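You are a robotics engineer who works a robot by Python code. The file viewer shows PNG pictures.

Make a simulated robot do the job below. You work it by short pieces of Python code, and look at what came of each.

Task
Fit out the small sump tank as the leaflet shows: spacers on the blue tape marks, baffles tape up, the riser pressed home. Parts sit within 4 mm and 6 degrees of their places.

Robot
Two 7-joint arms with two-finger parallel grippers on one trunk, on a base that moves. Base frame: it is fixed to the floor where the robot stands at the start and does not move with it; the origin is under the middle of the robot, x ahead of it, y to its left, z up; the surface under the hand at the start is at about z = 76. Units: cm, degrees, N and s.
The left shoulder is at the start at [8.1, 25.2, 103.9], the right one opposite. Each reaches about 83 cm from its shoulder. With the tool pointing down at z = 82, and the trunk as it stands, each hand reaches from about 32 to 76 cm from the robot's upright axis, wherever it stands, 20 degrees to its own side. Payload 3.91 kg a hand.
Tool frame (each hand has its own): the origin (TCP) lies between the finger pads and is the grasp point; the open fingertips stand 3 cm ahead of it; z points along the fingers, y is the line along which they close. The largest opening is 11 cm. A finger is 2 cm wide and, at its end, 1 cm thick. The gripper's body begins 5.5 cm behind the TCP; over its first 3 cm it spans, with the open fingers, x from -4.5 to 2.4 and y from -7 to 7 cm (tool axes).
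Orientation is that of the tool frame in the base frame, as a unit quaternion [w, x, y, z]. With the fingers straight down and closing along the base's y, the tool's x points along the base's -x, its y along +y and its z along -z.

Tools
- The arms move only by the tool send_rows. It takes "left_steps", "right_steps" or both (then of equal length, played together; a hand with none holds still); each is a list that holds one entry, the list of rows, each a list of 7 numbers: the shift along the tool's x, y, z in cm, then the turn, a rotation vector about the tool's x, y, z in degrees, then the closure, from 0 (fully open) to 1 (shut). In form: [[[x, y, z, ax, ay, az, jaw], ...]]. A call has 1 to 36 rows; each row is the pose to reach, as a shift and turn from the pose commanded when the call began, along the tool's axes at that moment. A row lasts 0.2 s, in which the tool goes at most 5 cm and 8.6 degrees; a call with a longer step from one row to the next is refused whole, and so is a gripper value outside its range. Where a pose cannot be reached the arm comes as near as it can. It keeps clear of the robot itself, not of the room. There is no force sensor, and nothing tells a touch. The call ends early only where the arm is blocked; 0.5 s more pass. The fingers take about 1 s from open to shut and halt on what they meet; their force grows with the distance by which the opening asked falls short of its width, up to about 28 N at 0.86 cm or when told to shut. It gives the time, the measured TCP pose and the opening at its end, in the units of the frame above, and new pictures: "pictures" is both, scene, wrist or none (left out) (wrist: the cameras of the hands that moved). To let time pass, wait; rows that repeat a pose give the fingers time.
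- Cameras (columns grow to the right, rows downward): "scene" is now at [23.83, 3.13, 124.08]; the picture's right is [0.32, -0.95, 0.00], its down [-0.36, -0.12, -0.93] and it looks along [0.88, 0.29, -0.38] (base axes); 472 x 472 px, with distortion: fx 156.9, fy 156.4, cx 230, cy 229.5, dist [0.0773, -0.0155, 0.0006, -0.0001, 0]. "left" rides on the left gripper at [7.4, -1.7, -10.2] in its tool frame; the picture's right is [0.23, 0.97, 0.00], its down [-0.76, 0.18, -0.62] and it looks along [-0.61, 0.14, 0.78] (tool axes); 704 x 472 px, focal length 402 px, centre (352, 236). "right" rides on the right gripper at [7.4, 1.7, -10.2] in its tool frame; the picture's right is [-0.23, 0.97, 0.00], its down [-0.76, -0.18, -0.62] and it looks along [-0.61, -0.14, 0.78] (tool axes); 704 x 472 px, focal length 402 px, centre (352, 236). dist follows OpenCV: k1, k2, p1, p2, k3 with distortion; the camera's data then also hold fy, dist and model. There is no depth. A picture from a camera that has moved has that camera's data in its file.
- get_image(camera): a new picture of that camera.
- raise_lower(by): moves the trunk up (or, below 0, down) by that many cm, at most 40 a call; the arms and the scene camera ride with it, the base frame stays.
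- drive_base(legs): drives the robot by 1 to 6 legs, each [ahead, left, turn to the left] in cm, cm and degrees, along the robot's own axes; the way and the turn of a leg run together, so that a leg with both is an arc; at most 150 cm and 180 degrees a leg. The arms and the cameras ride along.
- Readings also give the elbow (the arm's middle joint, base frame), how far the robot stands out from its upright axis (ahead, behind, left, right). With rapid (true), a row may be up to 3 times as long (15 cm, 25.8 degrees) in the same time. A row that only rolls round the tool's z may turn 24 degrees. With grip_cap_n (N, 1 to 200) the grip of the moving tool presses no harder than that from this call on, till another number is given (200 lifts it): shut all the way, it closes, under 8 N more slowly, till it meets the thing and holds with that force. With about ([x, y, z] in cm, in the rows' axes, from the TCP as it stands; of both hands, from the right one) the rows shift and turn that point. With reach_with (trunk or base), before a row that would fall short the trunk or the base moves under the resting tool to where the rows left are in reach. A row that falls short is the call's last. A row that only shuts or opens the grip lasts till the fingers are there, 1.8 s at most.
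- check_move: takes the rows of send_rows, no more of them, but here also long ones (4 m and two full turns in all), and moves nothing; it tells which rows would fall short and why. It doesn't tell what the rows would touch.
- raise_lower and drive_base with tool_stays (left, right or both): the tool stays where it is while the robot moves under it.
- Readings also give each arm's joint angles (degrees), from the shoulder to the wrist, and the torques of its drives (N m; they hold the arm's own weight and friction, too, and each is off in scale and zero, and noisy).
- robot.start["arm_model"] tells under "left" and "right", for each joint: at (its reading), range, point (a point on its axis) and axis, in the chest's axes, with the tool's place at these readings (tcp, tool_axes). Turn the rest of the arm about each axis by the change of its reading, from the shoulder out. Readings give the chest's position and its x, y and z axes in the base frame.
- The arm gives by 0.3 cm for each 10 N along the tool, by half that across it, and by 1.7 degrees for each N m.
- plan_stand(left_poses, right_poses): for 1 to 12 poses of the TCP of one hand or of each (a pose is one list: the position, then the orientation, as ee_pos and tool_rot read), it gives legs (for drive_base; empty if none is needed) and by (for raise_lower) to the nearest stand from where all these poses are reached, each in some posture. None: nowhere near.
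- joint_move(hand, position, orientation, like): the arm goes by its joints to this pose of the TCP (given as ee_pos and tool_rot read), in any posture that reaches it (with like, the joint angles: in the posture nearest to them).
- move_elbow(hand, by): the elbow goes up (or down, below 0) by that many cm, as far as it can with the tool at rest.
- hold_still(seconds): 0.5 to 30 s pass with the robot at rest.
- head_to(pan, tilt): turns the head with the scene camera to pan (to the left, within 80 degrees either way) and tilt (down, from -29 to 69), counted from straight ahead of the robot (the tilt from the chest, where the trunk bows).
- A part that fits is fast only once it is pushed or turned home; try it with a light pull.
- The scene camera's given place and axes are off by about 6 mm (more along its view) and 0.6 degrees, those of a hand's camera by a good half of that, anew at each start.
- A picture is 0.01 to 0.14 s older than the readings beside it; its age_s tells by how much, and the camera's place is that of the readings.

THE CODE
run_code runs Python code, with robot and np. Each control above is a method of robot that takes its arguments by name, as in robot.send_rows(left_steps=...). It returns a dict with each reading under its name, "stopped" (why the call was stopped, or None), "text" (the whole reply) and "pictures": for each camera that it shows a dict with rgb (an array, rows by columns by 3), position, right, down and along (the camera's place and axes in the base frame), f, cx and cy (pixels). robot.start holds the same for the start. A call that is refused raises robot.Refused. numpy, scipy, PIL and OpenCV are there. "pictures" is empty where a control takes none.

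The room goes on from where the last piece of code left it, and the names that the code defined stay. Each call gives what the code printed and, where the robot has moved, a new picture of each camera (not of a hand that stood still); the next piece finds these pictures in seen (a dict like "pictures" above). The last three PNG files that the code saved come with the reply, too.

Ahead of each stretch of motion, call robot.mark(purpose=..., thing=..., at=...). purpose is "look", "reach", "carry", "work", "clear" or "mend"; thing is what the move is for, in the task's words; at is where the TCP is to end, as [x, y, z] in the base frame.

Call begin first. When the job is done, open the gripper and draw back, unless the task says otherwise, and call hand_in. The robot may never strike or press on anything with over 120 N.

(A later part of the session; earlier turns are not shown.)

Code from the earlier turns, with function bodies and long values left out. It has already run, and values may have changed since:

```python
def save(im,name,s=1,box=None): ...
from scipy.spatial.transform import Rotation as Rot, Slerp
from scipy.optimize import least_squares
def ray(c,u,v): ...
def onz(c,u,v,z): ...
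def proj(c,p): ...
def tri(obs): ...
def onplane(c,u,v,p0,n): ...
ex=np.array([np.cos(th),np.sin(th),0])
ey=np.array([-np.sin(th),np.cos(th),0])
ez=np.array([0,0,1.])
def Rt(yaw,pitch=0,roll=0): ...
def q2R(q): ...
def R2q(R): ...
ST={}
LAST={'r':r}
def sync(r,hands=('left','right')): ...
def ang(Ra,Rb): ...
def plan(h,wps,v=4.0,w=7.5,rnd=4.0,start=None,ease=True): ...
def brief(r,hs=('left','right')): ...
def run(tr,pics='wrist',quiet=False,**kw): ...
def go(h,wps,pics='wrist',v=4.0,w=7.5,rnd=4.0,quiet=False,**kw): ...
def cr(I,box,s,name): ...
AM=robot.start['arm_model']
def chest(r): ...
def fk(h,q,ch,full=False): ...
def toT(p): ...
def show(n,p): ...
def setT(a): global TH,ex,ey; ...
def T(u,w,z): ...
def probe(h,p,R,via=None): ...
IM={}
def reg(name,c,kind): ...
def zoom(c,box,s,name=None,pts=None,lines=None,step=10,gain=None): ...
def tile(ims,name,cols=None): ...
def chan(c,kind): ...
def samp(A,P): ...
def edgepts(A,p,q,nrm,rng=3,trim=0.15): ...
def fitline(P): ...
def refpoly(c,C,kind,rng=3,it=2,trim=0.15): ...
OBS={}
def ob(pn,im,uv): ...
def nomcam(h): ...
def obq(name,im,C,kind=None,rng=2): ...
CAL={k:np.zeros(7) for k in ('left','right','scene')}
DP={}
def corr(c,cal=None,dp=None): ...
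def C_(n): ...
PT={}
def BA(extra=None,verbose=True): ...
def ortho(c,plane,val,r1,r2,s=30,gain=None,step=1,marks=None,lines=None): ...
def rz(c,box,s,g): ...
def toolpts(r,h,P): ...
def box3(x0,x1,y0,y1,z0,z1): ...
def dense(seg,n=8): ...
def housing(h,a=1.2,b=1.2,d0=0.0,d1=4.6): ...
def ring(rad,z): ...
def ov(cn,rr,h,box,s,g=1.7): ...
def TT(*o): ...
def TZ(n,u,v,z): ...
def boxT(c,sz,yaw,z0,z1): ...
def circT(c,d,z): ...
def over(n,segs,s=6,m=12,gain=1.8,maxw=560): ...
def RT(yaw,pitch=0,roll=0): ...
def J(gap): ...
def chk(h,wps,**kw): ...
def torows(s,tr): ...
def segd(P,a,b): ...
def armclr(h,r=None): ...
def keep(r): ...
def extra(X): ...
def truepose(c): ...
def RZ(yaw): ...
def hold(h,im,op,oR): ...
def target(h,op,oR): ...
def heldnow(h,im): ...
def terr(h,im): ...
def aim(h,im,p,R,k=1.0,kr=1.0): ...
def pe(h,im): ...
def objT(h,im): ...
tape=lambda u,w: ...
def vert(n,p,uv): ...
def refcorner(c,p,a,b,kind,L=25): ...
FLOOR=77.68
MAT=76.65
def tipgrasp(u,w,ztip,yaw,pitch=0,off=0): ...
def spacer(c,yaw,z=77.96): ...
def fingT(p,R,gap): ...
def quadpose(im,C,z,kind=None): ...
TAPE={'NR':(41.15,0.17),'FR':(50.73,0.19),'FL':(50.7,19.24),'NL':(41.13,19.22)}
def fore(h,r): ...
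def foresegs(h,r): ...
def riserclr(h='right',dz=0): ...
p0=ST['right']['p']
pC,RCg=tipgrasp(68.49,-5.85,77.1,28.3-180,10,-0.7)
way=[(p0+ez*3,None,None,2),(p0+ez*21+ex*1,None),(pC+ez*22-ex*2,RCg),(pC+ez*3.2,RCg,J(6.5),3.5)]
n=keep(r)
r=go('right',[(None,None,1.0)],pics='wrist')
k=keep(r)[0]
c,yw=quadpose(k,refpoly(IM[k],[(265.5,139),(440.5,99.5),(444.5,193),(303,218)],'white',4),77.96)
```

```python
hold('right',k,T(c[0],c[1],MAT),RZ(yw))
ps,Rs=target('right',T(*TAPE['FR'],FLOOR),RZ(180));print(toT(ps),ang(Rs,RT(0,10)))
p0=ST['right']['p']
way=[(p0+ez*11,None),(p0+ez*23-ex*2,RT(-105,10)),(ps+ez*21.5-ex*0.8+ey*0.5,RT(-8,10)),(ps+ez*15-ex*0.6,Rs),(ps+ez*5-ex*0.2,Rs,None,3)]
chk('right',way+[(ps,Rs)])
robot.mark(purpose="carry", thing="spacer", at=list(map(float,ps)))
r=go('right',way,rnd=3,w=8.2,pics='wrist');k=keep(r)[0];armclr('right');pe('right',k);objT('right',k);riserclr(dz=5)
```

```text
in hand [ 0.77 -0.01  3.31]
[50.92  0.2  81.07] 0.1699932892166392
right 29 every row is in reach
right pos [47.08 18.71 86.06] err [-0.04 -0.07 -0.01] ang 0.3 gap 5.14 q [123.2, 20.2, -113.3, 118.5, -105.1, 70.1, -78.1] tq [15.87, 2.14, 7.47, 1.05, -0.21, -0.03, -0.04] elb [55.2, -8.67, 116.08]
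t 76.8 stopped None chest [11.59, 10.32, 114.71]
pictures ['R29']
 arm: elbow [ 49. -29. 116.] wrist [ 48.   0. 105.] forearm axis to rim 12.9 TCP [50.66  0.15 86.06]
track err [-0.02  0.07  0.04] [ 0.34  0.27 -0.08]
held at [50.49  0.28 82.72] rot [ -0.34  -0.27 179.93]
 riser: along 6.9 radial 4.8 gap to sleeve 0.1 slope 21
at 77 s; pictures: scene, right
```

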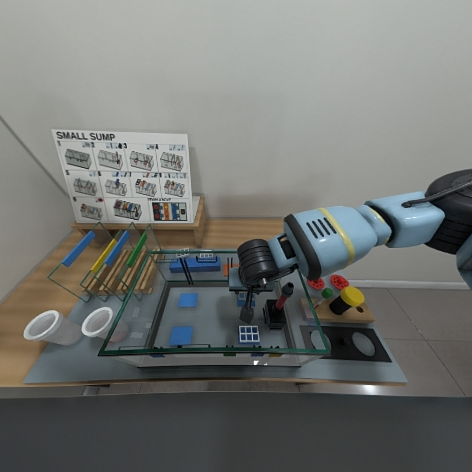

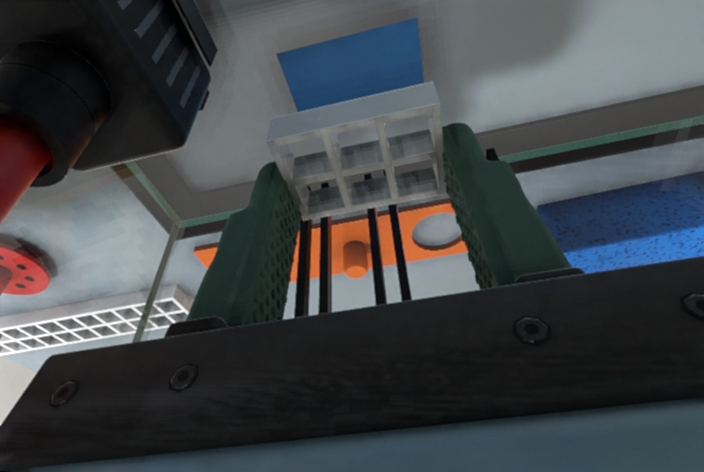

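```python
r=robot.move_elbow(hand='right',by=9);LAST['r']=r;riserclr(dz=5)
k=keep(robot.get_image(camera='right'))[0];pe('right',k);objT('right',k)
q1=refcorner(IM[k],(277,54),(416,18),(297,108),'blue');q2=refcorner(IM[k],(416,18),(277,54),(422,80),'blue')
a,b=TZ(k,*q1,FLOOR+.01),TZ(k,*q2,FLOOR+.01);print(q1,q2,a,b)
tc=(a+b)/2+np.array([2.11,0,0]);o=toT(heldnow('right',k)[0]);d=tc-o;print(d)
assert np.abs(d[:2]).max()<0.6
p0=ST['right']['p'];dd=ex*d[0]+ey*d[1]
r=go('right',[(p0+dd-ez*2.5,None,None,1.6),(p0+dd+ez*(d[2]+0.05),None,None,0.9)],rnd=1,pics='wrist');k=keep(r)[0];pe('right',k);objT('right',k);riserclr()
ortho(k,'z',FLOOR,(-5,5),(46,55),60,1.7).save('a.png')
```

```text
riser: along 4.7 radial 6.7 gap to sleeve 2.5 slope 43
pictures ['R30']
track err [-0.06  0.09 -0.01] [ 0.38  0.32 -0.06]
held at [50.45  0.3  82.67] rot [ -0.38  -0.32 179.94]
[275.51  53.65] [416.12  16.88] [48.68 -2.64 77.69] [48.66  3.15 77.69]
[ 0.34 -0.04 -4.98]
right pos [47.44 18.79 81.08] err [-0.01 -0.07 -0.06] ang 0.4 gap 5.14 q [130.5, 11.0, -129.9, 114.8, -105.0, 52.9, -72.2] tq [15.72, 1.97, 6.38, 0.03, -0.09, -0.02, -0.14] elb [54.48, -4.22, 119.37]
t 79.7 stopped None chest [11.64, 10.3, 114.49]
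pictures ['R31']
track err [-0.08  0.17 -0.13] [ 0.46  0.28 -0.06]
held at [50.77  0.34 77.62] rot [ -0.46  -0.29 179.94]
 riser: along 5.0 radial 6.6 gap to sleeve 2.1 slope 39
at 80 s; pictures: scene, right, a.png
```

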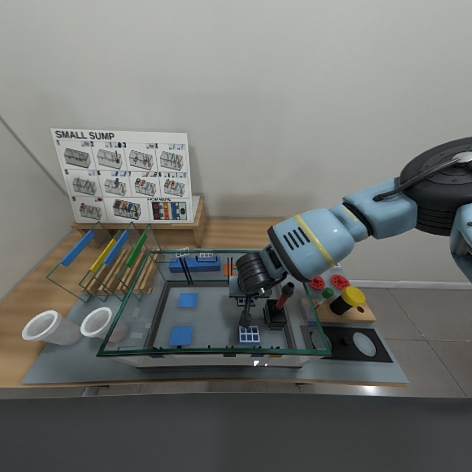

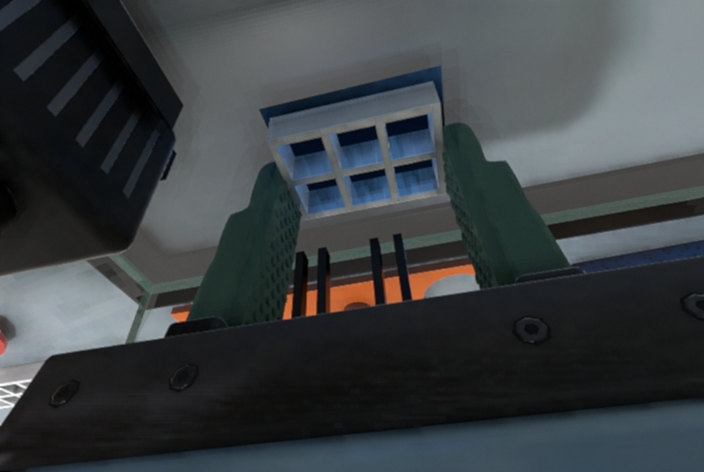

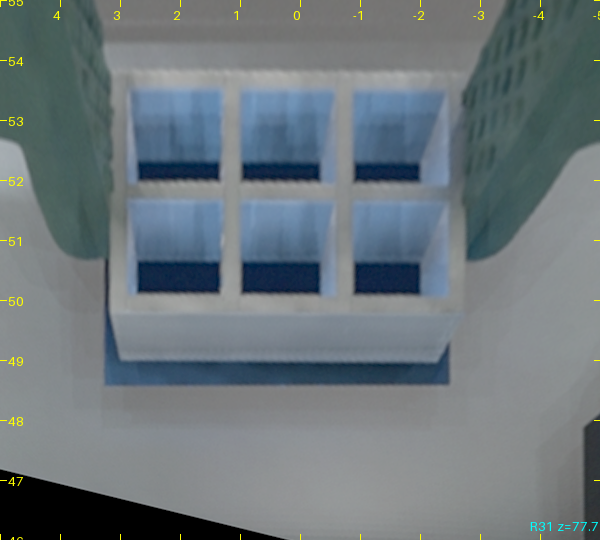

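```python
tile([ortho('R29','u',55.65,(-6,9),(77,87),50,1.5),ortho('R25','u',36.2,(-6,9),(77,87),50,1.5),ortho('R10','u',56.4,(-6,9),(77,85),50,1.5),ortho('R5','z',94.0,(-6,9),(52,60),50,1.7)],'a.png',2)
tile([zoom(IM['L3'],(320,70,590,345),3,gain=1.2,step=20),zoom(IM['L4'],(320,45,550,295),3.3,gain=1.2,step=20)],'b.png')
tile([zoom(IM['S7'],(40,215,170,310),6,gain=1.4),zoom(IM['L5'],(60,0,330,260),3,gain=1.2,step=20)],'c.png')
```

```text
at 80 s; pictures: a.png, b.png, c.png
```

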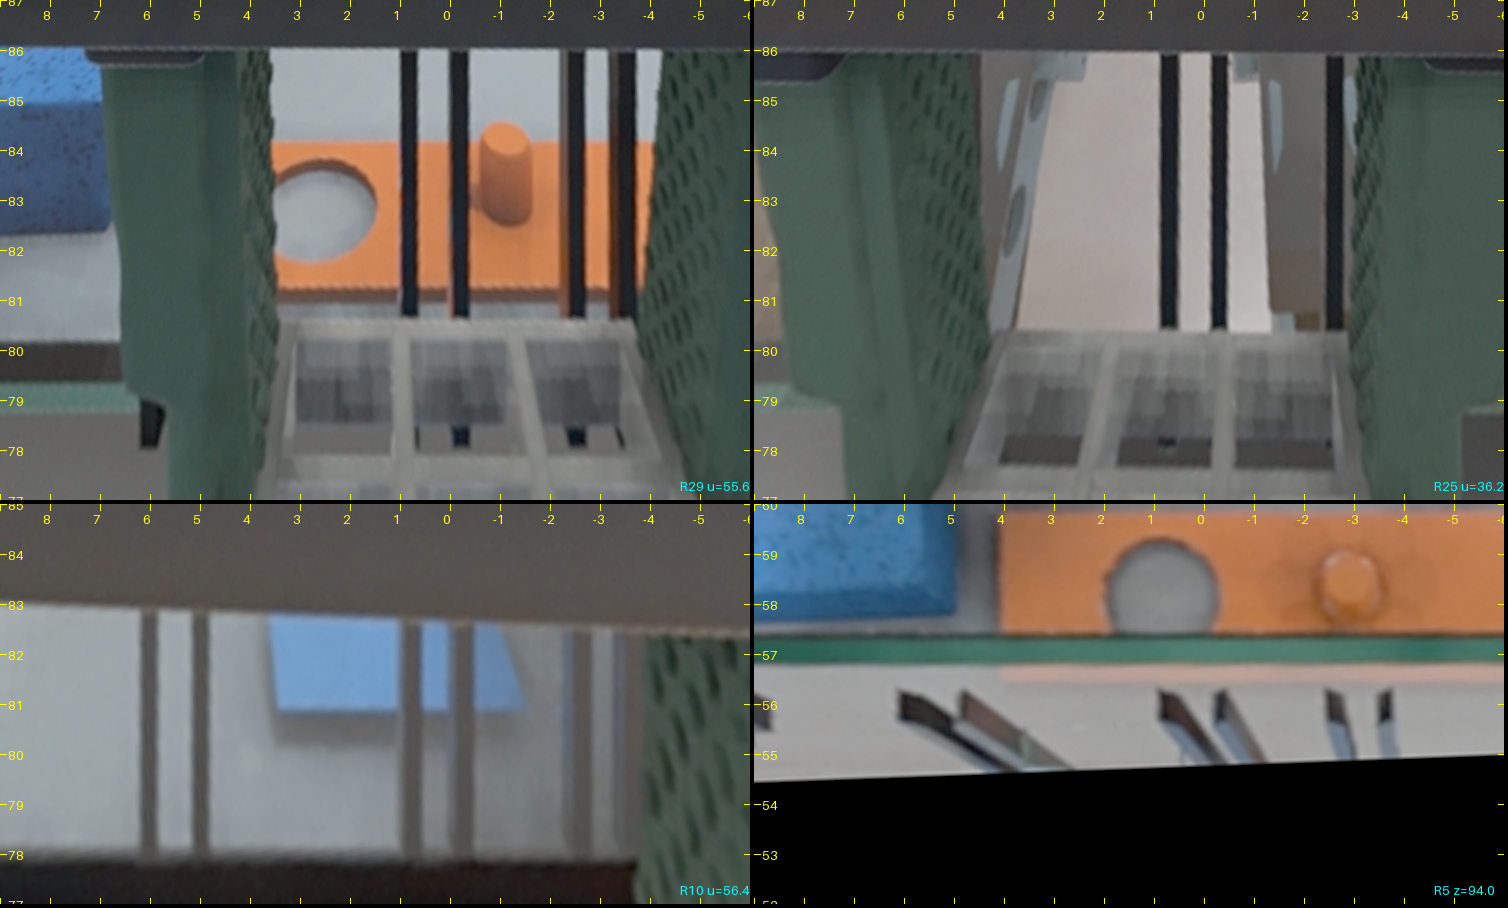

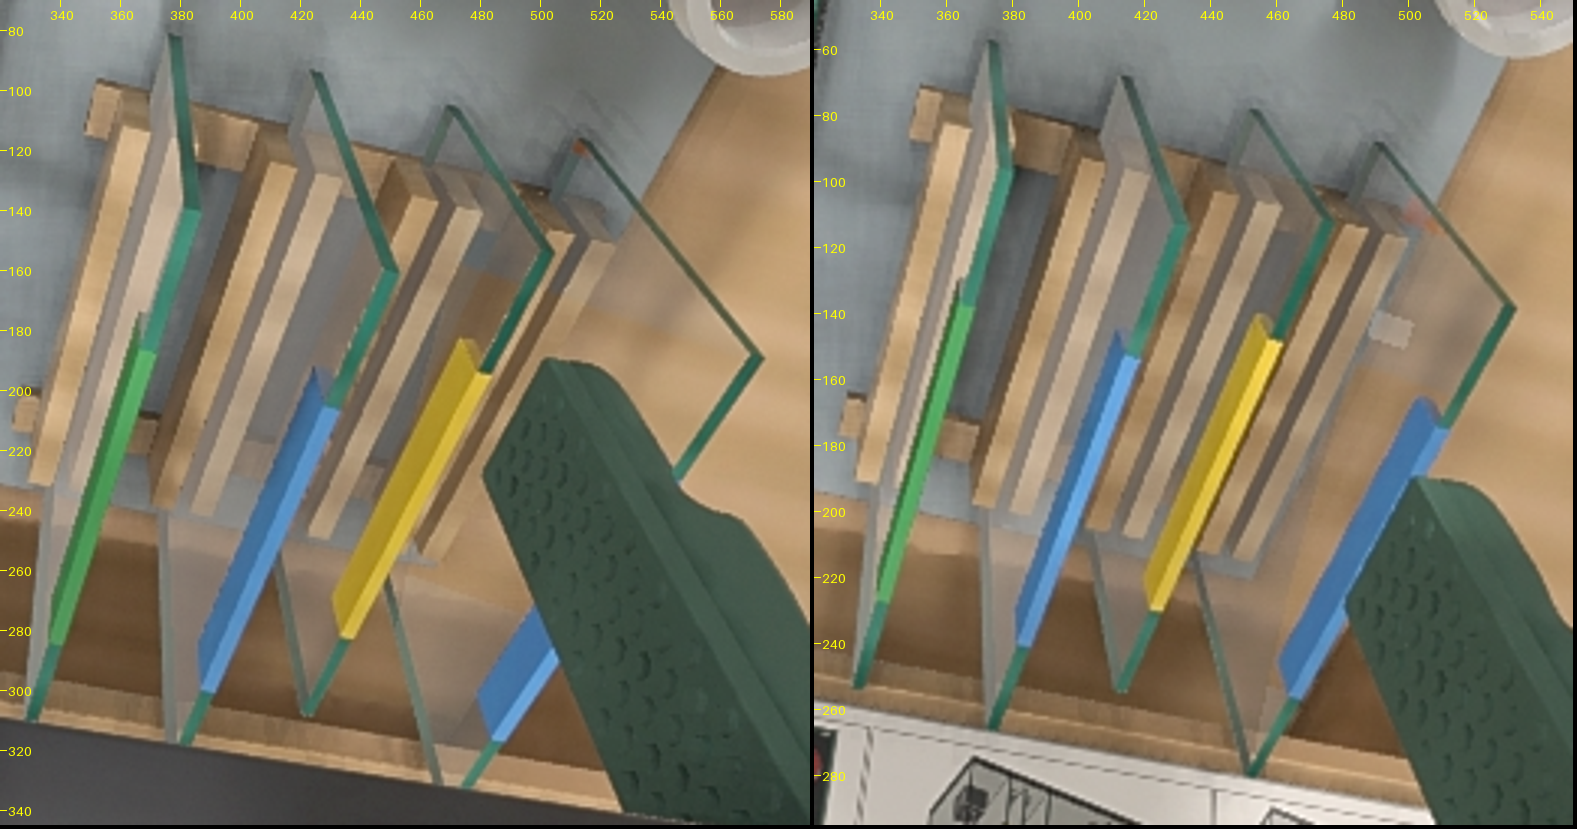

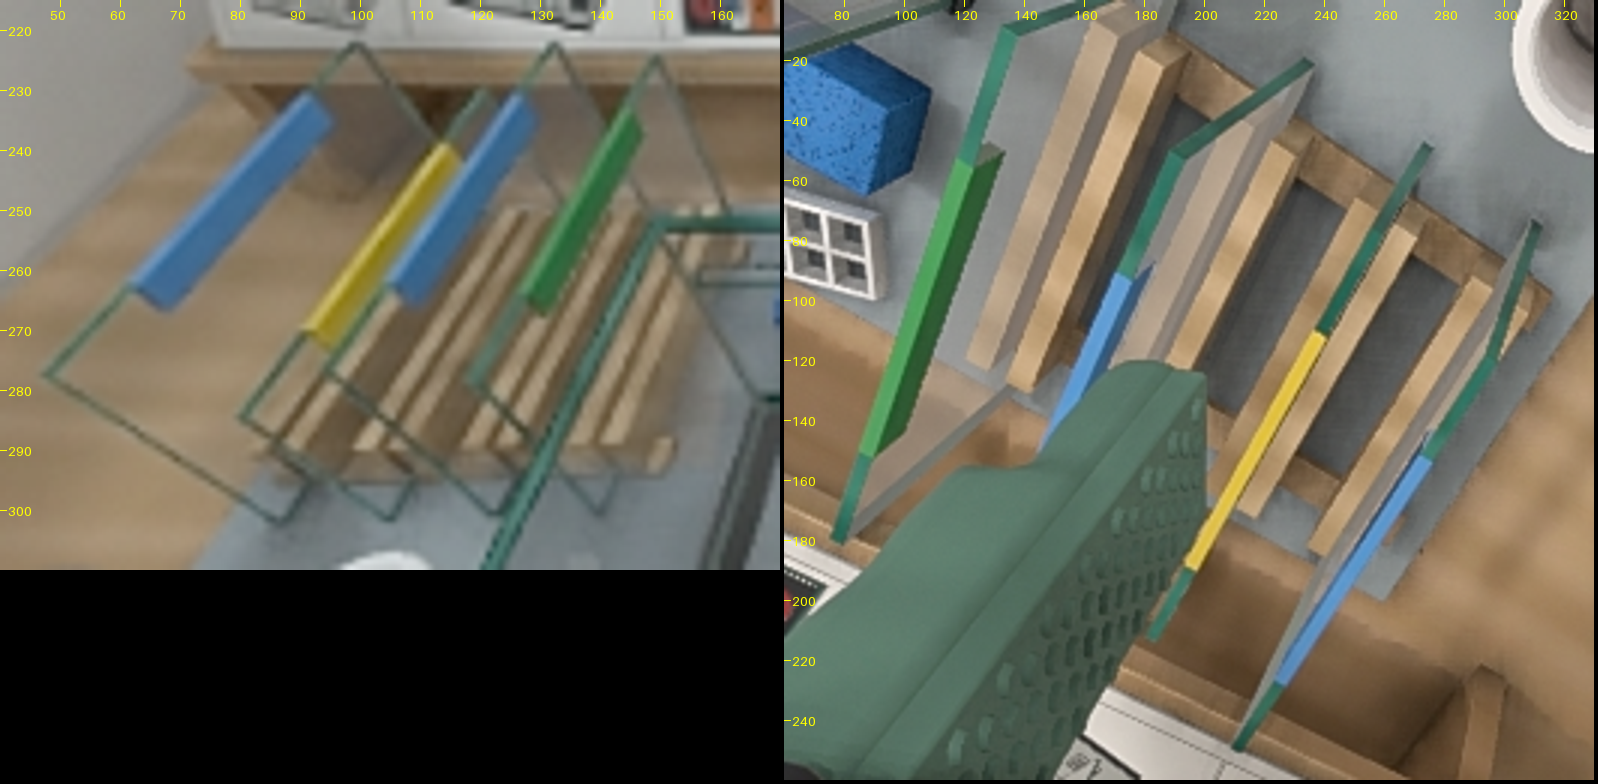

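```python
B_={'gNT':[('L3',383.7,139.3),('L4',377.5,97),('L5',134.5,10.3),('S7',118.3,278.3),('L0',425.5,78.5)],
'gFT':[('L3',330.5,310),('L4',333.3,253.5),('L5',78,180.5),('S7',149.3,224.3),('L0',431.7,301.5)],
'gNB':[('L3',378,81.5),('L4',374,57.5),('S7',139.7,300.7),('L0',406,29.5)],
'b1NT':[('L3',450,160),('L4',431,113),('L5',190.7,51),('S7',94,276.3),('L0',516.7,71)],
'b1FT':[('L3',381.5,318),('L4',373.3,266),('S7',132.3,222),('L0',492.5,303)],
'b1NB':[('L3',425.3,93.3),('L4',414,68),('L5',234.7,20),('S7',122.3,301),('L0',466,19.7)],
'yNT':[('L3',502.3,153),('L4',475,111.5),('S7',80,284.5),('L0',585,41)],
'yFT':[('L3',422.7,308.5),('L4',413,254.5),('L5',182.7,213),('S7',120.3,230)],
'yNB':[('L3',470,105),('L4',453,78),('L5',274.3,48),('S7',104.7,301.7)],
'b2NT':[('L3',572.5,188.5),('L4',531,138),('L5',296.5,119),('S7',47.5,277)],
'b2FT':[('L4',452.5,280),('L5',211,249.5),('S7',99.3,222),('L0',615.5,290.5)],
'b2NB':[('L3',514,116),('L4',491,88.3),('L5',310.7,73.5),('S7',87,302.3)]}
for k_,o in B_.items():
    for im,u,v in o: ob('B'+k_,im,(u,v))
BA(extra,verbose=False);print({k:CAL[k] for k in CAL})
for k_,o in B_.items(): print(k_,*TT(*o))
for p in ['tFL0','tFL2','tFR0','tFR2','tNR0','sB0','sB2','sA1','sA2','tank0','tank2','tank3']: print(p,toT(PT[p]),end=' | ')
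```

```text
{'left': array([-0.11, -0.13,  0.24,  0.48,  0.05,  0.08, -0.  ]), 'right': array([-0.35,  0.02,  0.86, -0.1 , -0.46, -0.14, -0.  ]), 'scene': array([-0.06,  0.05, -0.46,  0.51,  0.1 ,  0.01,  0.  ])}
gNT [50.65 34.33 92.56] [0.03, 0.06, 0.06, 0.08, 0.05]
gFT [71.42 34.36 92.4 ] [0.12, 0.03, 0.05, 0.01, 0.07]
gNB [50.69 34.69 77.71] [0.02, 0.02, 0.01, 0.04]
b1NT [50.63 39.66 93.61] [0.02, 0.0, 0.02, 0.03, 0.02]
b1FT [71.54 39.92 93.  ] [0.7, 0.25, 0.26, 0.24]
b1NB [50.67 40.07 77.8 ] [0.04, 0.06, 0.01, 0.05, 0.1]
yNT [50.62 45.37 89.65] [0.04, 0.03, 0.03, 0.02]
yFT [71.38 45.53 89.6 ] [0.09, 0.01, 0.02, 0.07]
yNB [50.69 45.43 77.68] [0.04, 0.04, 0.04, 0.03]
b2NT [50.69 50.53 93.52] [0.02, 0.02, 0.09, 0.07]
b2FT [71.32 50.51 93.45] [0.03, 0.02, 0.01, 0.03]
b2NB [50.71 50.83 77.61] [0.01, 0.04, 0.02, 0.02]
tFL0 [48.61 16.34 77.68] | tFL2 [52.82 22.15 77.68] | tFR0 [48.65 -2.71 77.68] | tFR2 [52.86  3.12 77.68] | tNR0 [39.05 -2.73 77.68] | sB0 [67.37 12.6  77.95] | sB2 [70.78 18.04 77.96] | sA1 [67.28 27.3  77.96] | sA2 [70.74 28.47 77.95] | tank0 [ 34.87 -12.01  95.61] | tank2 [56.91 28.15 95.61] | tank3 [ 57.05 -12.01  95.6 ] |
at 80 s; pictures: none, as the robot has not moved
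```

```python
del OBS['Bb1FT']['L3']
p0=ST['right']['p']
pw=T(60,-26,103)
robot.mark(purpose="clear", thing="spacer", at=list(map(float,pw)))
r=go('right',[(None,None,J(6.3))],pics=None,quiet=True)
r=go('right',[(p0+ez*3,None,None,2),(p0+ez*22.5-ex*0.7,None),(pw,RT(0,0),J(5))],rnd=3,pics='both');n=keep(r)
def ik(h,p,R,q0,ch=None,wq=0.02):
    ch=ch or chest(LAST['r']);lo,hi=np.array(AM[h]['range']).T;q0=np.array(q0,float)
    def f(q):
        P,RR=fk(h,q,ch);return np.r_[P-p,np.degrees(Rot.from_matrix(RR@R.T).as_rotvec())*0.5,(q-q0)*wq*0.1]
    s=least_squares(f,np.clip(q0,lo+1,hi-1),bounds=(lo,hi));return s.x,np.abs(s.fun[:6]).max()
q0=np.array(r['left_joint angles'])
pj=T(60,20,111);Rj=RT(2,0)
for like in ([135,35,-100,95,110,-95,65],[135,35,-100,95,-70,95,-115]):
    q,e=ik('left',pj,Rj,like);print(q,e)
    for t in np.linspace(0,1,7):
        p,R,pts=fk('left',q0+(q-q0)*t,chest(r),True);print('  ',toT(p).round(0),toT(R[:,2]),toT(pts[3]).round(0))
ortho(n[0],'z',FLOOR+1.3,(-12,24),(35,56),25,1.5).save('a.png')
```

```text
right pos [ 65.24  -2.12 102.84] err [-0.11  0.08 -0.16] ang 0.31 gap 5.03 q [148.2, 53.9, -117.9, 102.6, -72.6, 84.6, -136.4] tq [14.53, -3.19, 8.31, -1.57, -0.02, -0.07, -0.03] elb [49.77, -28.81, 123.87]
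t 84.3 stopped None chest [11.48, 10.37, 114.62]
pictures ['S19', 'R32']
[141.01  31.65 -95.32  94.24 111.12 -95.96  64.46] 4.217543536810808e-05
   [ 41.  51. 122.] [ 0. -0. -1.] [ 13.  59. 131.]
   [ 43.  53. 116.] [ 0.06 -0.26 -0.96] [ 13.  63. 123.]
   [ 47.  51. 111.] [ 0.05 -0.45 -0.89] [ 18.  64. 115.]
   [ 52.  44. 108.] [-0.02 -0.53 -0.85] [ 26.  63. 112.]
   [ 57.  35. 108.] [-0.11 -0.48 -0.87] [ 34.  59. 113.]
   [ 59.  26. 109.] [-0.12 -0.29 -0.95] [ 41.  53. 118.]
   [ 60.  20. 111.] [ 0.  0. -1.] [ 43.  46. 126.]
[ 141.03   31.65  -95.31   94.25  -68.86   95.98 -115.52] 4.230073578526117e-05
   [ 41.  51. 122.] [ 0. -0. -1.] [ 13.  59. 131.]
   [ 54.  60. 121.] [ 0.67  0.1  -0.74] [ 13.  63. 123.]
   [ 65.  62. 125.] [ 0.98  0.1  -0.15] [ 18.  64. 115.]
   [ 70.  49. 132.] [ 0.88 -0.3   0.38] [ 26.  63. 112.]
   [ 66.  28. 131.] [ 0.36 -0.88  0.32] [ 34.  59. 113.]
   [ 59.  15. 119.] [-0.11 -0.88 -0.45] [ 41.  53. 118.]
   [ 60.  20. 111.] [ 0.  0. -1.] [ 43.  46. 126.]
at 84 s; pictures: scene, right, a.png
```

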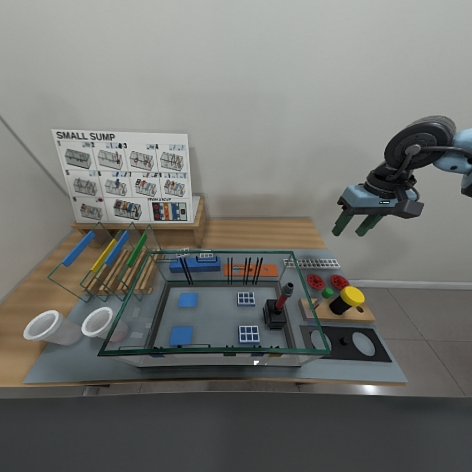

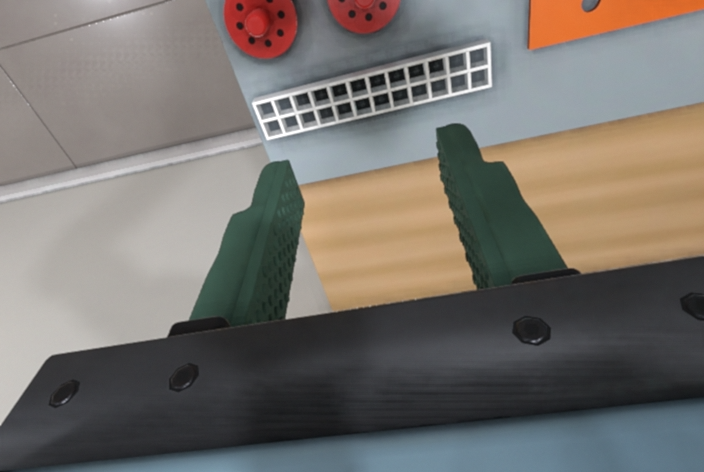

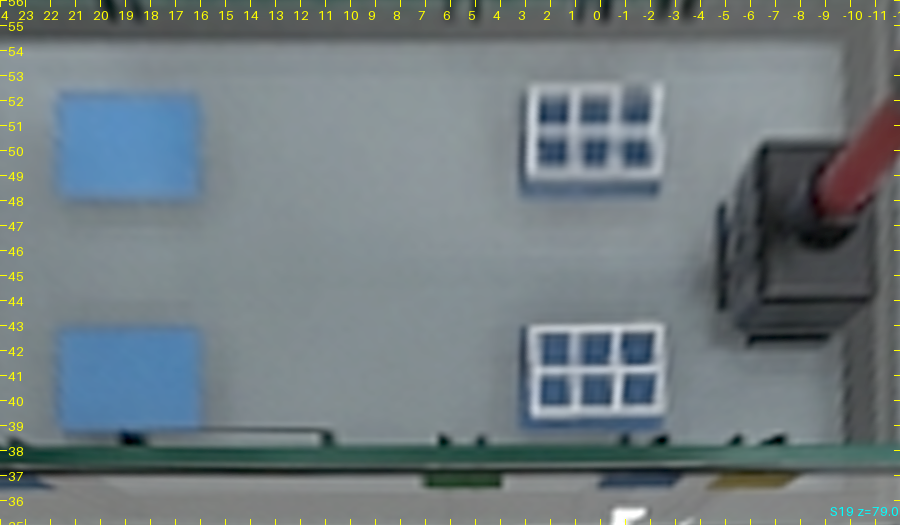

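```python
pB,RBg=tipgrasp(69.07,15.32,77.02,1.8,3,0)
robot.mark(purpose="reach", thing="spacer", at=list(map(float,pB)))
pj=T(63,19,109);Rj=RT(1.8,3)
q,e=ik('left',pj,Rj,[141,31.6,-95,94,111,-96,64]);print(q,e)
r=robot.joint_move(hand='left',position=list(map(float,pj)),orientation=R2q(Rj),like=list(map(float,q)));LAST['r']=r
ST['left']={'p':pj,'R':Rj,'j':0.};brief(r,['left'])
chk('left',[(pB+ez*19,RBg,J(7)),(pB,RBg,J(6.5))])
def handpts(h):
    S=box3(-2.4,2.4,-5.8,5.8,-10.2,-5.5)+box3(-4.5,-2.4,-1.6,1.6,-10.5,-5.5)+housing(h,d1=2.45)
    return np.concatenate([dense(s,6) for s in S])
def extent(h,p,R):
    Pw=p+handpts(h)@R.T;Q_=np.c_[Pw@ex,Pw@ey,Pw[:,2]];print(' hand spans',Q_.min(0),Q_.max(0))
extent('left',pB,RBg)
pA,RAg=tipgrasp(69.86,25.38,77.1,18.7,10,0.5);extent('left',pA,RAg)
```

```text
[138.73  28.87 -96.65  90.27 106.54 -92.65  62.33] 6.994312315811158e-05
left pos [ 51.69  40.81 109.05] err [0.04 0.04 0.05] ang 0.25 gap 10.97 q [136.5, 29.1, -93.4, 90.1, 104.6, -94.9, 62.9] tq [16.86, 0.04, 6.81, -1.03, -0.18, 0.16, -0.13] elb [25.54, 57.6, 123.61]
t 89.4 stopped None chest [11.48, 10.37, 114.6]
left 9 every row is in reach
 hand spans [58.28  9.43 85.38] [73.17 21.18 92.51]
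 hand spans [57.96 18.13 85.05] [72.7  31.   91.43]
at 89 s; pictures: scene, left
```

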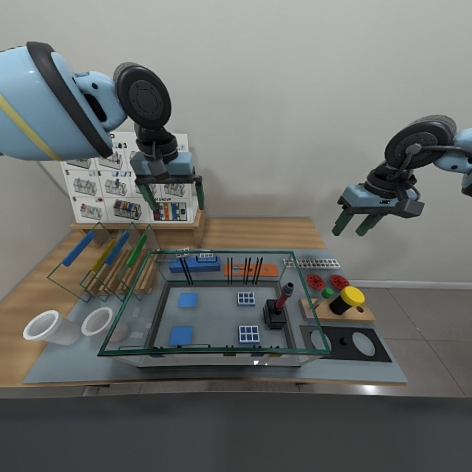

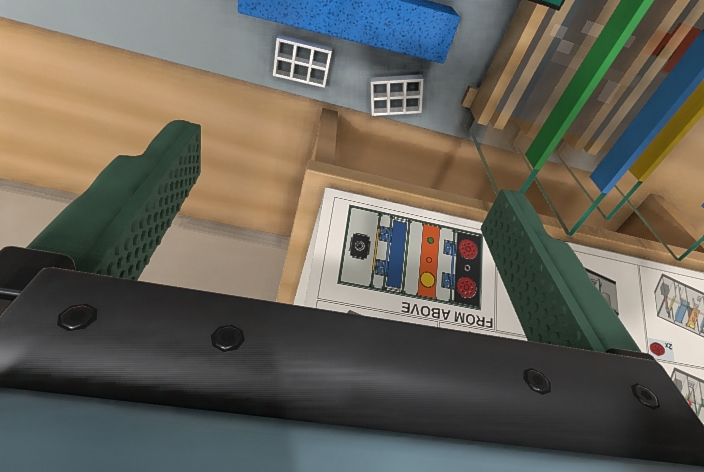

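```python
c=reg('L6',seen['left'],'left');c['r']=LAST['r']
a=obq('sB','L6',[(277,37.5),(332,49),(325,87),(273,76.5)],'white');b=obq('sA','L6',[(371,80.5),(424,78),(422,113),(371.5,115.5)],'white')
ob('BgFT','L6',(523,192));ob('Bb1FT','L6',(570,235));
BA(extra,verbose=False);print(CAL['left'],DP['L6'])
cB,yB=quadpose('L6',a,77.96);cA,yA=quadpose('L6',b,77.96)
pB,RBg=tipgrasp(cB[0],cB[1],77.02,yB,3,0)
r=go('left',[(pB+ez*19+ex*0.3,RBg,J(7.5)),(pB+ez*3.2,RBg,J(6.5),3.2)],pics='both');n=keep(r);armclr('left');pe('left',n[1])
over(n[1],spacer(cB,yB)+fingT(pB,RBg,6.5),5,30,1.3,800).save('a.png')
```

```text
[-0.11 -0.12  0.25  0.52  0.06  0.1  -0.  ] [-0.03  0.02 -0.01  0.04  0.13 -0.04]
quad [69.11 15.33 77.96] yaw 2.0 size 5.27 3.59
quad [69.9  25.38 77.96] yaw 18.3 size 5.28 3.60
left pos [58.53 39.52 83.12] err [-0.01 -0.01 -0.1 ] ang 0.24 gap 6.47 q [112.5, 17.5, -103.7, 72.3, 88.2, -72.9, 57.6] tq [19.7, 0.58, 6.39, 0.4, -0.22, 0.13, -0.14] elb [31.14, 53.07, 110.28]
t 91.5 stopped None chest [11.58, 10.35, 114.47]
pictures ['S20', 'L10']
 arm: elbow [ 49.  38. 110.] wrist [ 68.  15. 102.] forearm axis to rim 10.6 TCP [68.94 15.32 83.12]
track err [0.07 0.05 0.1 ] [-0.17  0.14 -0.16]
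at 91 s; pictures: scene, left, a.png
```

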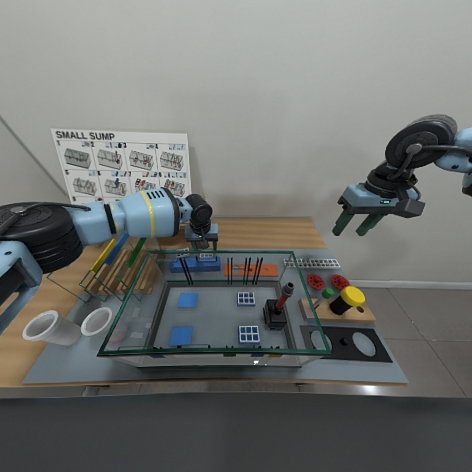

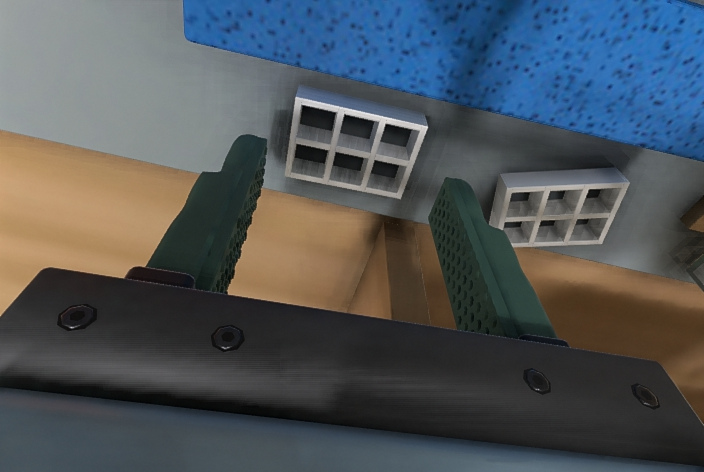

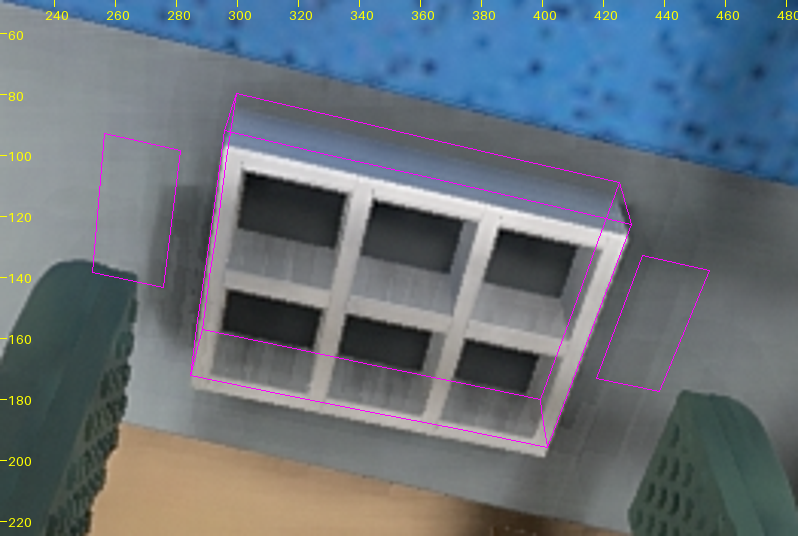

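```python
obq('sB','L10',[(295.5,96.5),(428,126),(401,199),(285,176)],'white');obq('sA','L10',[(507.5,188),(629,182),(603,244),(492,248)][:2]+[(603,244)])
del OBS['sA2']['L10'],OBS['sA0']['L10'],OBS['sA1']['L10']
r=go('left',[(pB+ex*0.05,RBg,J(6.3))],v=1.5,pics=None,quiet=True)
r=go('left',[(None,None,1.0)],pics='wrist');k=keep(r)[0];pe('left',k);armclr('left')
BA(extra,verbose=False);print(CAL['left'],DP['L10'])
zoom(IM[k],(260,120,460,270),4,'a.png',gain=1.3)
```

```text
left pos [58.39 39.61 79.91] err [-0.2   0.06 -0.11] ang 0.28 gap 5.17 q [109.2, 16.5, -104.3, 70.0, 85.8, -70.3, 57.2] tq [19.79, 0.56, 6.33, 0.53, -0.1, 0.07, -0.13] elb [31.27, 52.4, 108.68]
t 94.1 stopped None chest [11.57, 10.35, 114.47]
pictures ['L11']
track err [-0.07  0.07  0.02] [ 0.02 -0.29 -0.27]
 arm: elbow [ 49.  37. 108.] wrist [68. 15. 99.] forearm axis to rim 8.1 TCP [68.84 15.45 79.91]
[-0.11 -0.14  0.22  0.45  0.05  0.11 -0.  ] [-0.08 -0.05 -0.03 -0.03  0.04  0.01]
at 94 s; pictures: scene, left, a.png
```

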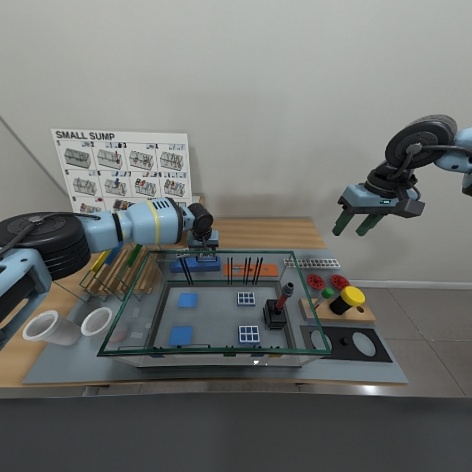

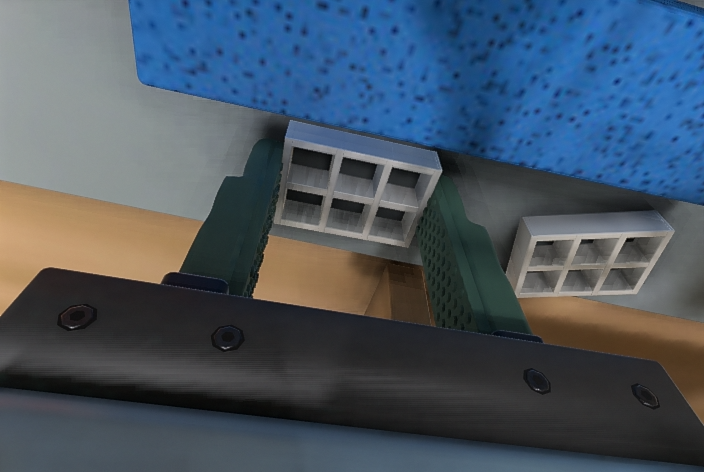

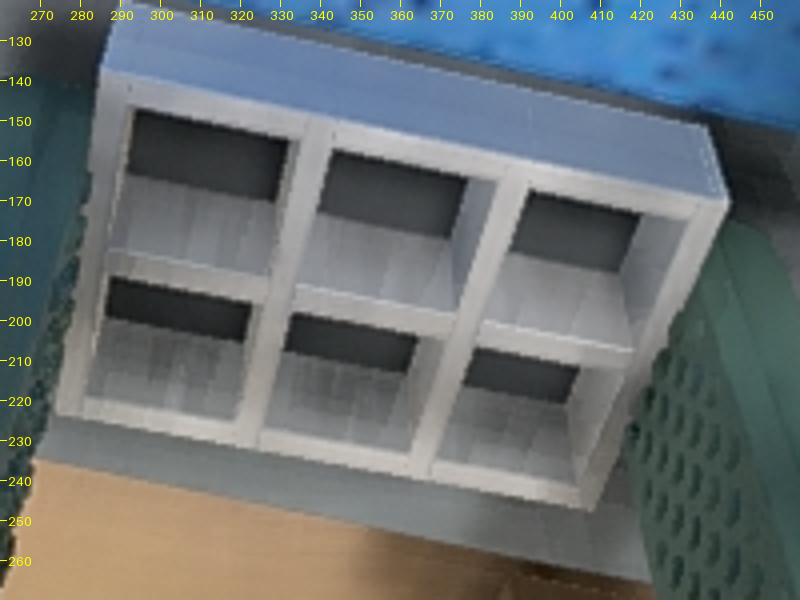

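```python
c,yw=quadpose(k,[(285,136.5),(442,170),(408,247.3),(273.5,223.3)],77.96)
hold('left',k,T(c[0],c[1],MAT),RZ(yw))
ps,Rs=target('left',T(*TAPE['FL'],FLOOR),RZ(0));extent('left',ps,Rs)
p0=ST['left']['p']
way=[(p0+ez*22+ex*0.1,None),(ps+ez*21.5,Rs),(ps+ez*4,Rs,None,3.2)]
chk('left',way+[(ps,Rs)])
robot.mark(purpose="carry", thing="spacer", at=list(map(float,ps)))
r=go('left',way,rnd=3,pics='wrist');k=keep(r)[0];armclr('left');pe('left',k);objT('left',k)
def tapeedge(k,t,sgn):
    """sgn -1: near edge is seen, +1: far edge; returns tape centre as this picture shows it"""
    u,w=TAPE[t];c=C_(k);P=lambda a,b:proj(c,T(u+a*2.11,w+b*2.9,FLOOR))
    q=[refcorner(IM[k],refcorner(IM[k],P(sgn,b),P(sgn,-b),P(0,b),'blue'),P(sgn,-b),P(0,b),'blue') for b in (-1,1)]
    a,b=[TZ(k,*x,FLOOR) for x in q];print(' tape corners',a,b);return (a+b)/2-np.array([sgn*2.11,0,0])
tc=tapeedge(k,'FL',-1);print(tc-toT(heldnow('left',k)[0]))
```

```text
quad [69.19 15.42 77.96] yaw 1.9 size 5.28 3.64
in hand [-0.06  0.02  3.39]
 hand spans [39.71 13.41 86.41] [54.63 25.03 93.51]
left 17 every row is in reach
left pos [39.96 36.39 85.09] err [0.07 0.02 0.03] ang 0.32 gap 5.17 q [116.5, 37.0, -108.3, 121.7, 76.6, -74.4, 86.4] tq [14.38, 1.07, 6.3, 1.57, -0.26, 0.12, -0.17] elb [23.51, 61.12, 112.85]
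t 97.9 stopped None chest [11.41, 10.15, 114.68]
pictures ['L12']
 arm: elbow [ 44.  48. 113.] wrist [ 49.  19. 104.] forearm axis to rim 10.4 TCP [50.52 19.21 85.09]
track err [-0.06  0.03  0.05] [-0.06 -0.03 -0.36]
held at [50.65 19.27 81.73] rot [-0.06 -0.03 -0.36]
 tape corners [48.57 16.28 77.68] [48.58 22.11 77.68]
[ 0.04 -0.08 -4.05]
at 98 s; pictures: scene, left
```

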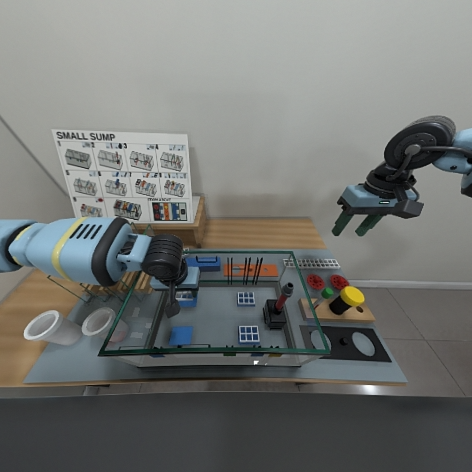

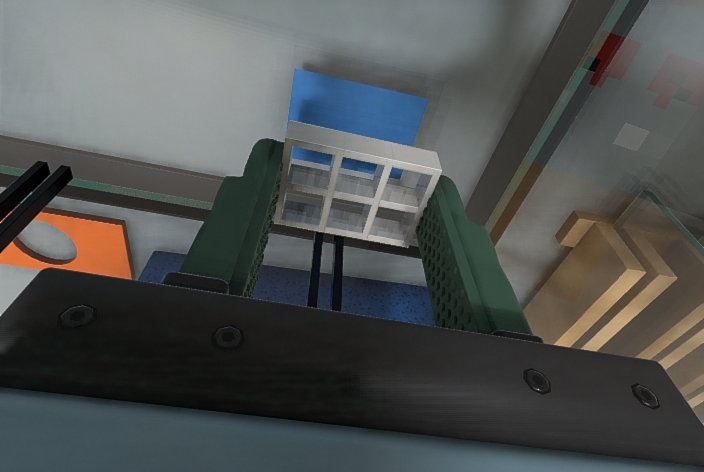

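```python
d=tc-toT(heldnow('left',k)[0]);p0=ST['left']['p'];dd=ex*d[0]+ey*d[1]
r=go('left',[(p0+dd-ez*2.2,None,None,1.6),(p0+dd+ez*(d[2]+0.05),None,None,0.9)],rnd=1,pics='wrist');k=keep(r)[0];pe('left',k);objT('left',k);armclr('left')
ortho(k,'z',FLOOR,(14,24),(46,55),50,1.5).save('a.png')
```

```text
left pos [40.03 36.4  81.01] err [ 0.07  0.09 -0.05] ang 0.24 gap 5.17 q [111.8, 35.7, -110.2, 118.8, 71.4, -71.8, 86.6] tq [14.83, 0.75, 6.32, 2.18, -0.27, 0.11, -0.13] elb [23.9, 60.61, 110.23]
t 99.2 stopped None chest [11.41, 10.15, 114.68]
pictures ['L13']
track err [ 0.16 -0.09 -0.01] [-0.    0.06 -0.35]
held at [50.9  19.07 77.66] rot [-0.    0.06 -0.35]
 arm: elbow [ 44.  48. 110.] wrist [ 49.  19. 100.] forearm axis to rim 6.9 TCP [50.59 19.2  81.01]
at 99 s; pictures: scene, left, a.png
```

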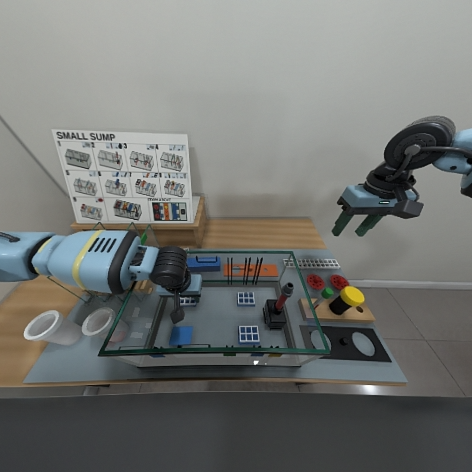

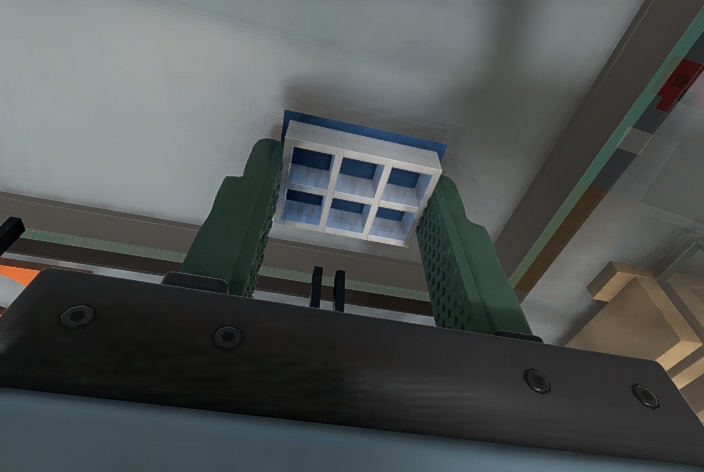

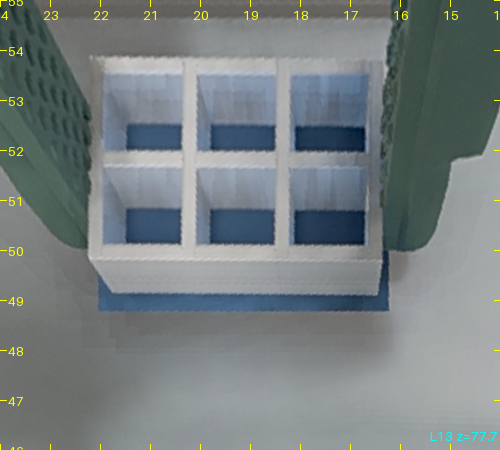

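```python
p0=ST['left']['p']
robot.mark(purpose="clear", thing="spacer", at=list(map(float,p0+ez*20)))
r=go('left',[(None,None,J(6.3))],pics=None,quiet=True)
pA,RAg=tipgrasp(69.9,25.38,77.08,18.3,10,0.5);extent('left',pA,RAg)
robot.mark(purpose="reach", thing="spacer", at=list(map(float,pA)))
way=[(p0+ez*3,None,None,2),(p0+ez*21,None),(pA+ez*22,RAg),(pA+ez*3.5,RAg,J(6.5),3.2)]
r=go('left',way,rnd=3,pics='both');n=keep(r);armclr('left');pe('left',n[1])
over(n[1],spacer((69.9,25.38),18.3)+fingT(pA,RAg,6.5),5,30,1.3,700).save('a.png')
```

```text
hand spans [57.96 18.21 85.03] [72.73 31.01 91.41]
left pos [54.98 48.57 83.57] err [ 0.03 -0.01  0.04] ang 0.23 gap 6.48 q [114.9, 31.4, -106.7, 84.8, 79.4, -69.4, 75.2] tq [19.07, 1.16, 6.94, 0.65, -0.28, 0.04, -0.14] elb [25.98, 59.18, 111.81]
t 104.4 stopped None chest [11.57, 10.33, 114.47]
pictures ['S21', 'L14']
 arm: elbow [ 46.  46. 112.] wrist [ 66.  24. 102.] forearm axis to rim 9.9 TCP [68.96 25.04 83.57]
track err [ 0.16  0.02 -0.02] [ 0.21 -0.29 -0.06]
at 104 s; pictures: scene, left, a.png
```

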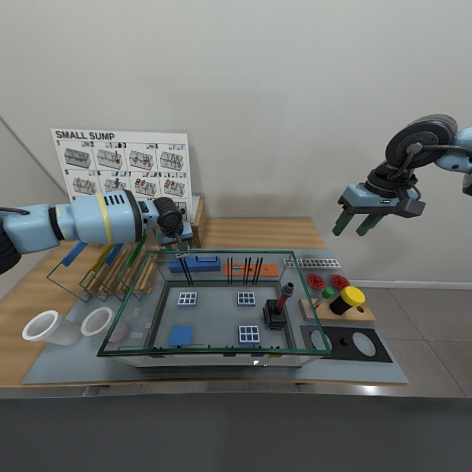

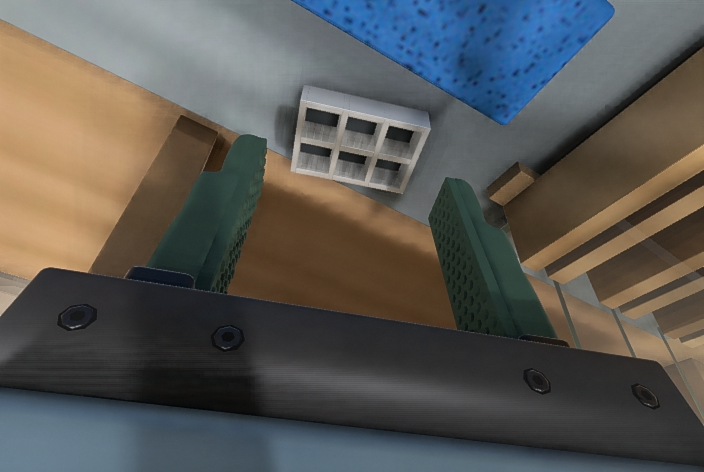

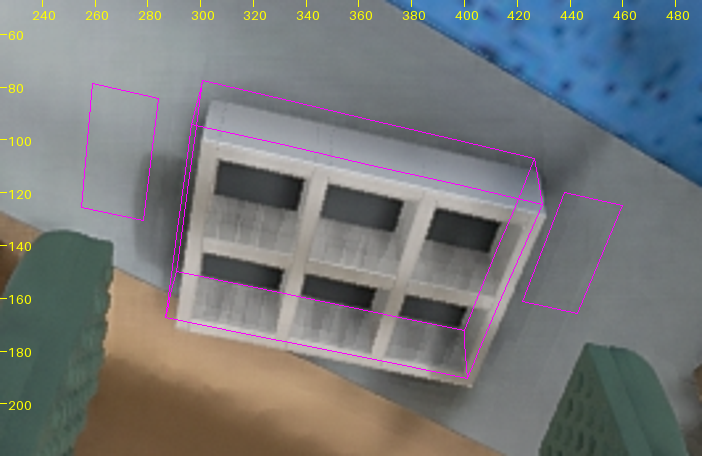

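```python
r=go('left',[(pA+ey*0.1,RAg,J(6.3))],v=1.5,pics=None,quiet=True)
r=go('left',[(None,None,1.0)],pics='wrist');k=keep(r)[0];pe('left',k);armclr('left')
pred=[proj(C_(k),T(70.05+a*1.81*np.cos(np.radians(18.3))-b*2.64*np.sin(np.radians(18.3)),25.5+a*1.81*np.sin(np.radians(18.3))+b*2.64*np.cos(np.radians(18.3)),77.96)) for a,b in [(-1,-1),(-1,1),(1,1),(1,-1)]]
zoom(IM[k],(260,110,460,260),3.5,'a.png',gain=1.3,pts=pred);print(pred)
```

```text
left pos [54.92 48.58 80.09] err [ 0.01 -0.09  0.06] ang 0.36 gap 5.18 q [111.1, 30.4, -107.1, 82.2, 77.1, -66.7, 75.0] tq [18.63, 0.93, 6.65, 0.62, -0.31, 0.06, -0.15] elb [26.13, 58.66, 109.65]
t 107.1 stopped None chest [11.57, 10.34, 114.47]
pictures ['L15']
track err [ 0.14 -0.    0.22] [ 0.14 -0.15 -0.06]
 arm: elbow [ 46.  45. 110.] wrist [66. 24. 99.] forearm axis to rim 7.4 TCP [68.9  25.07 80.09]
[array([283.34, 149.25]), array([435.79, 180.88]), array([402.67, 246.56]), array([274.14, 223.36])]
at 107 s; pictures: scene, left, a.png
```

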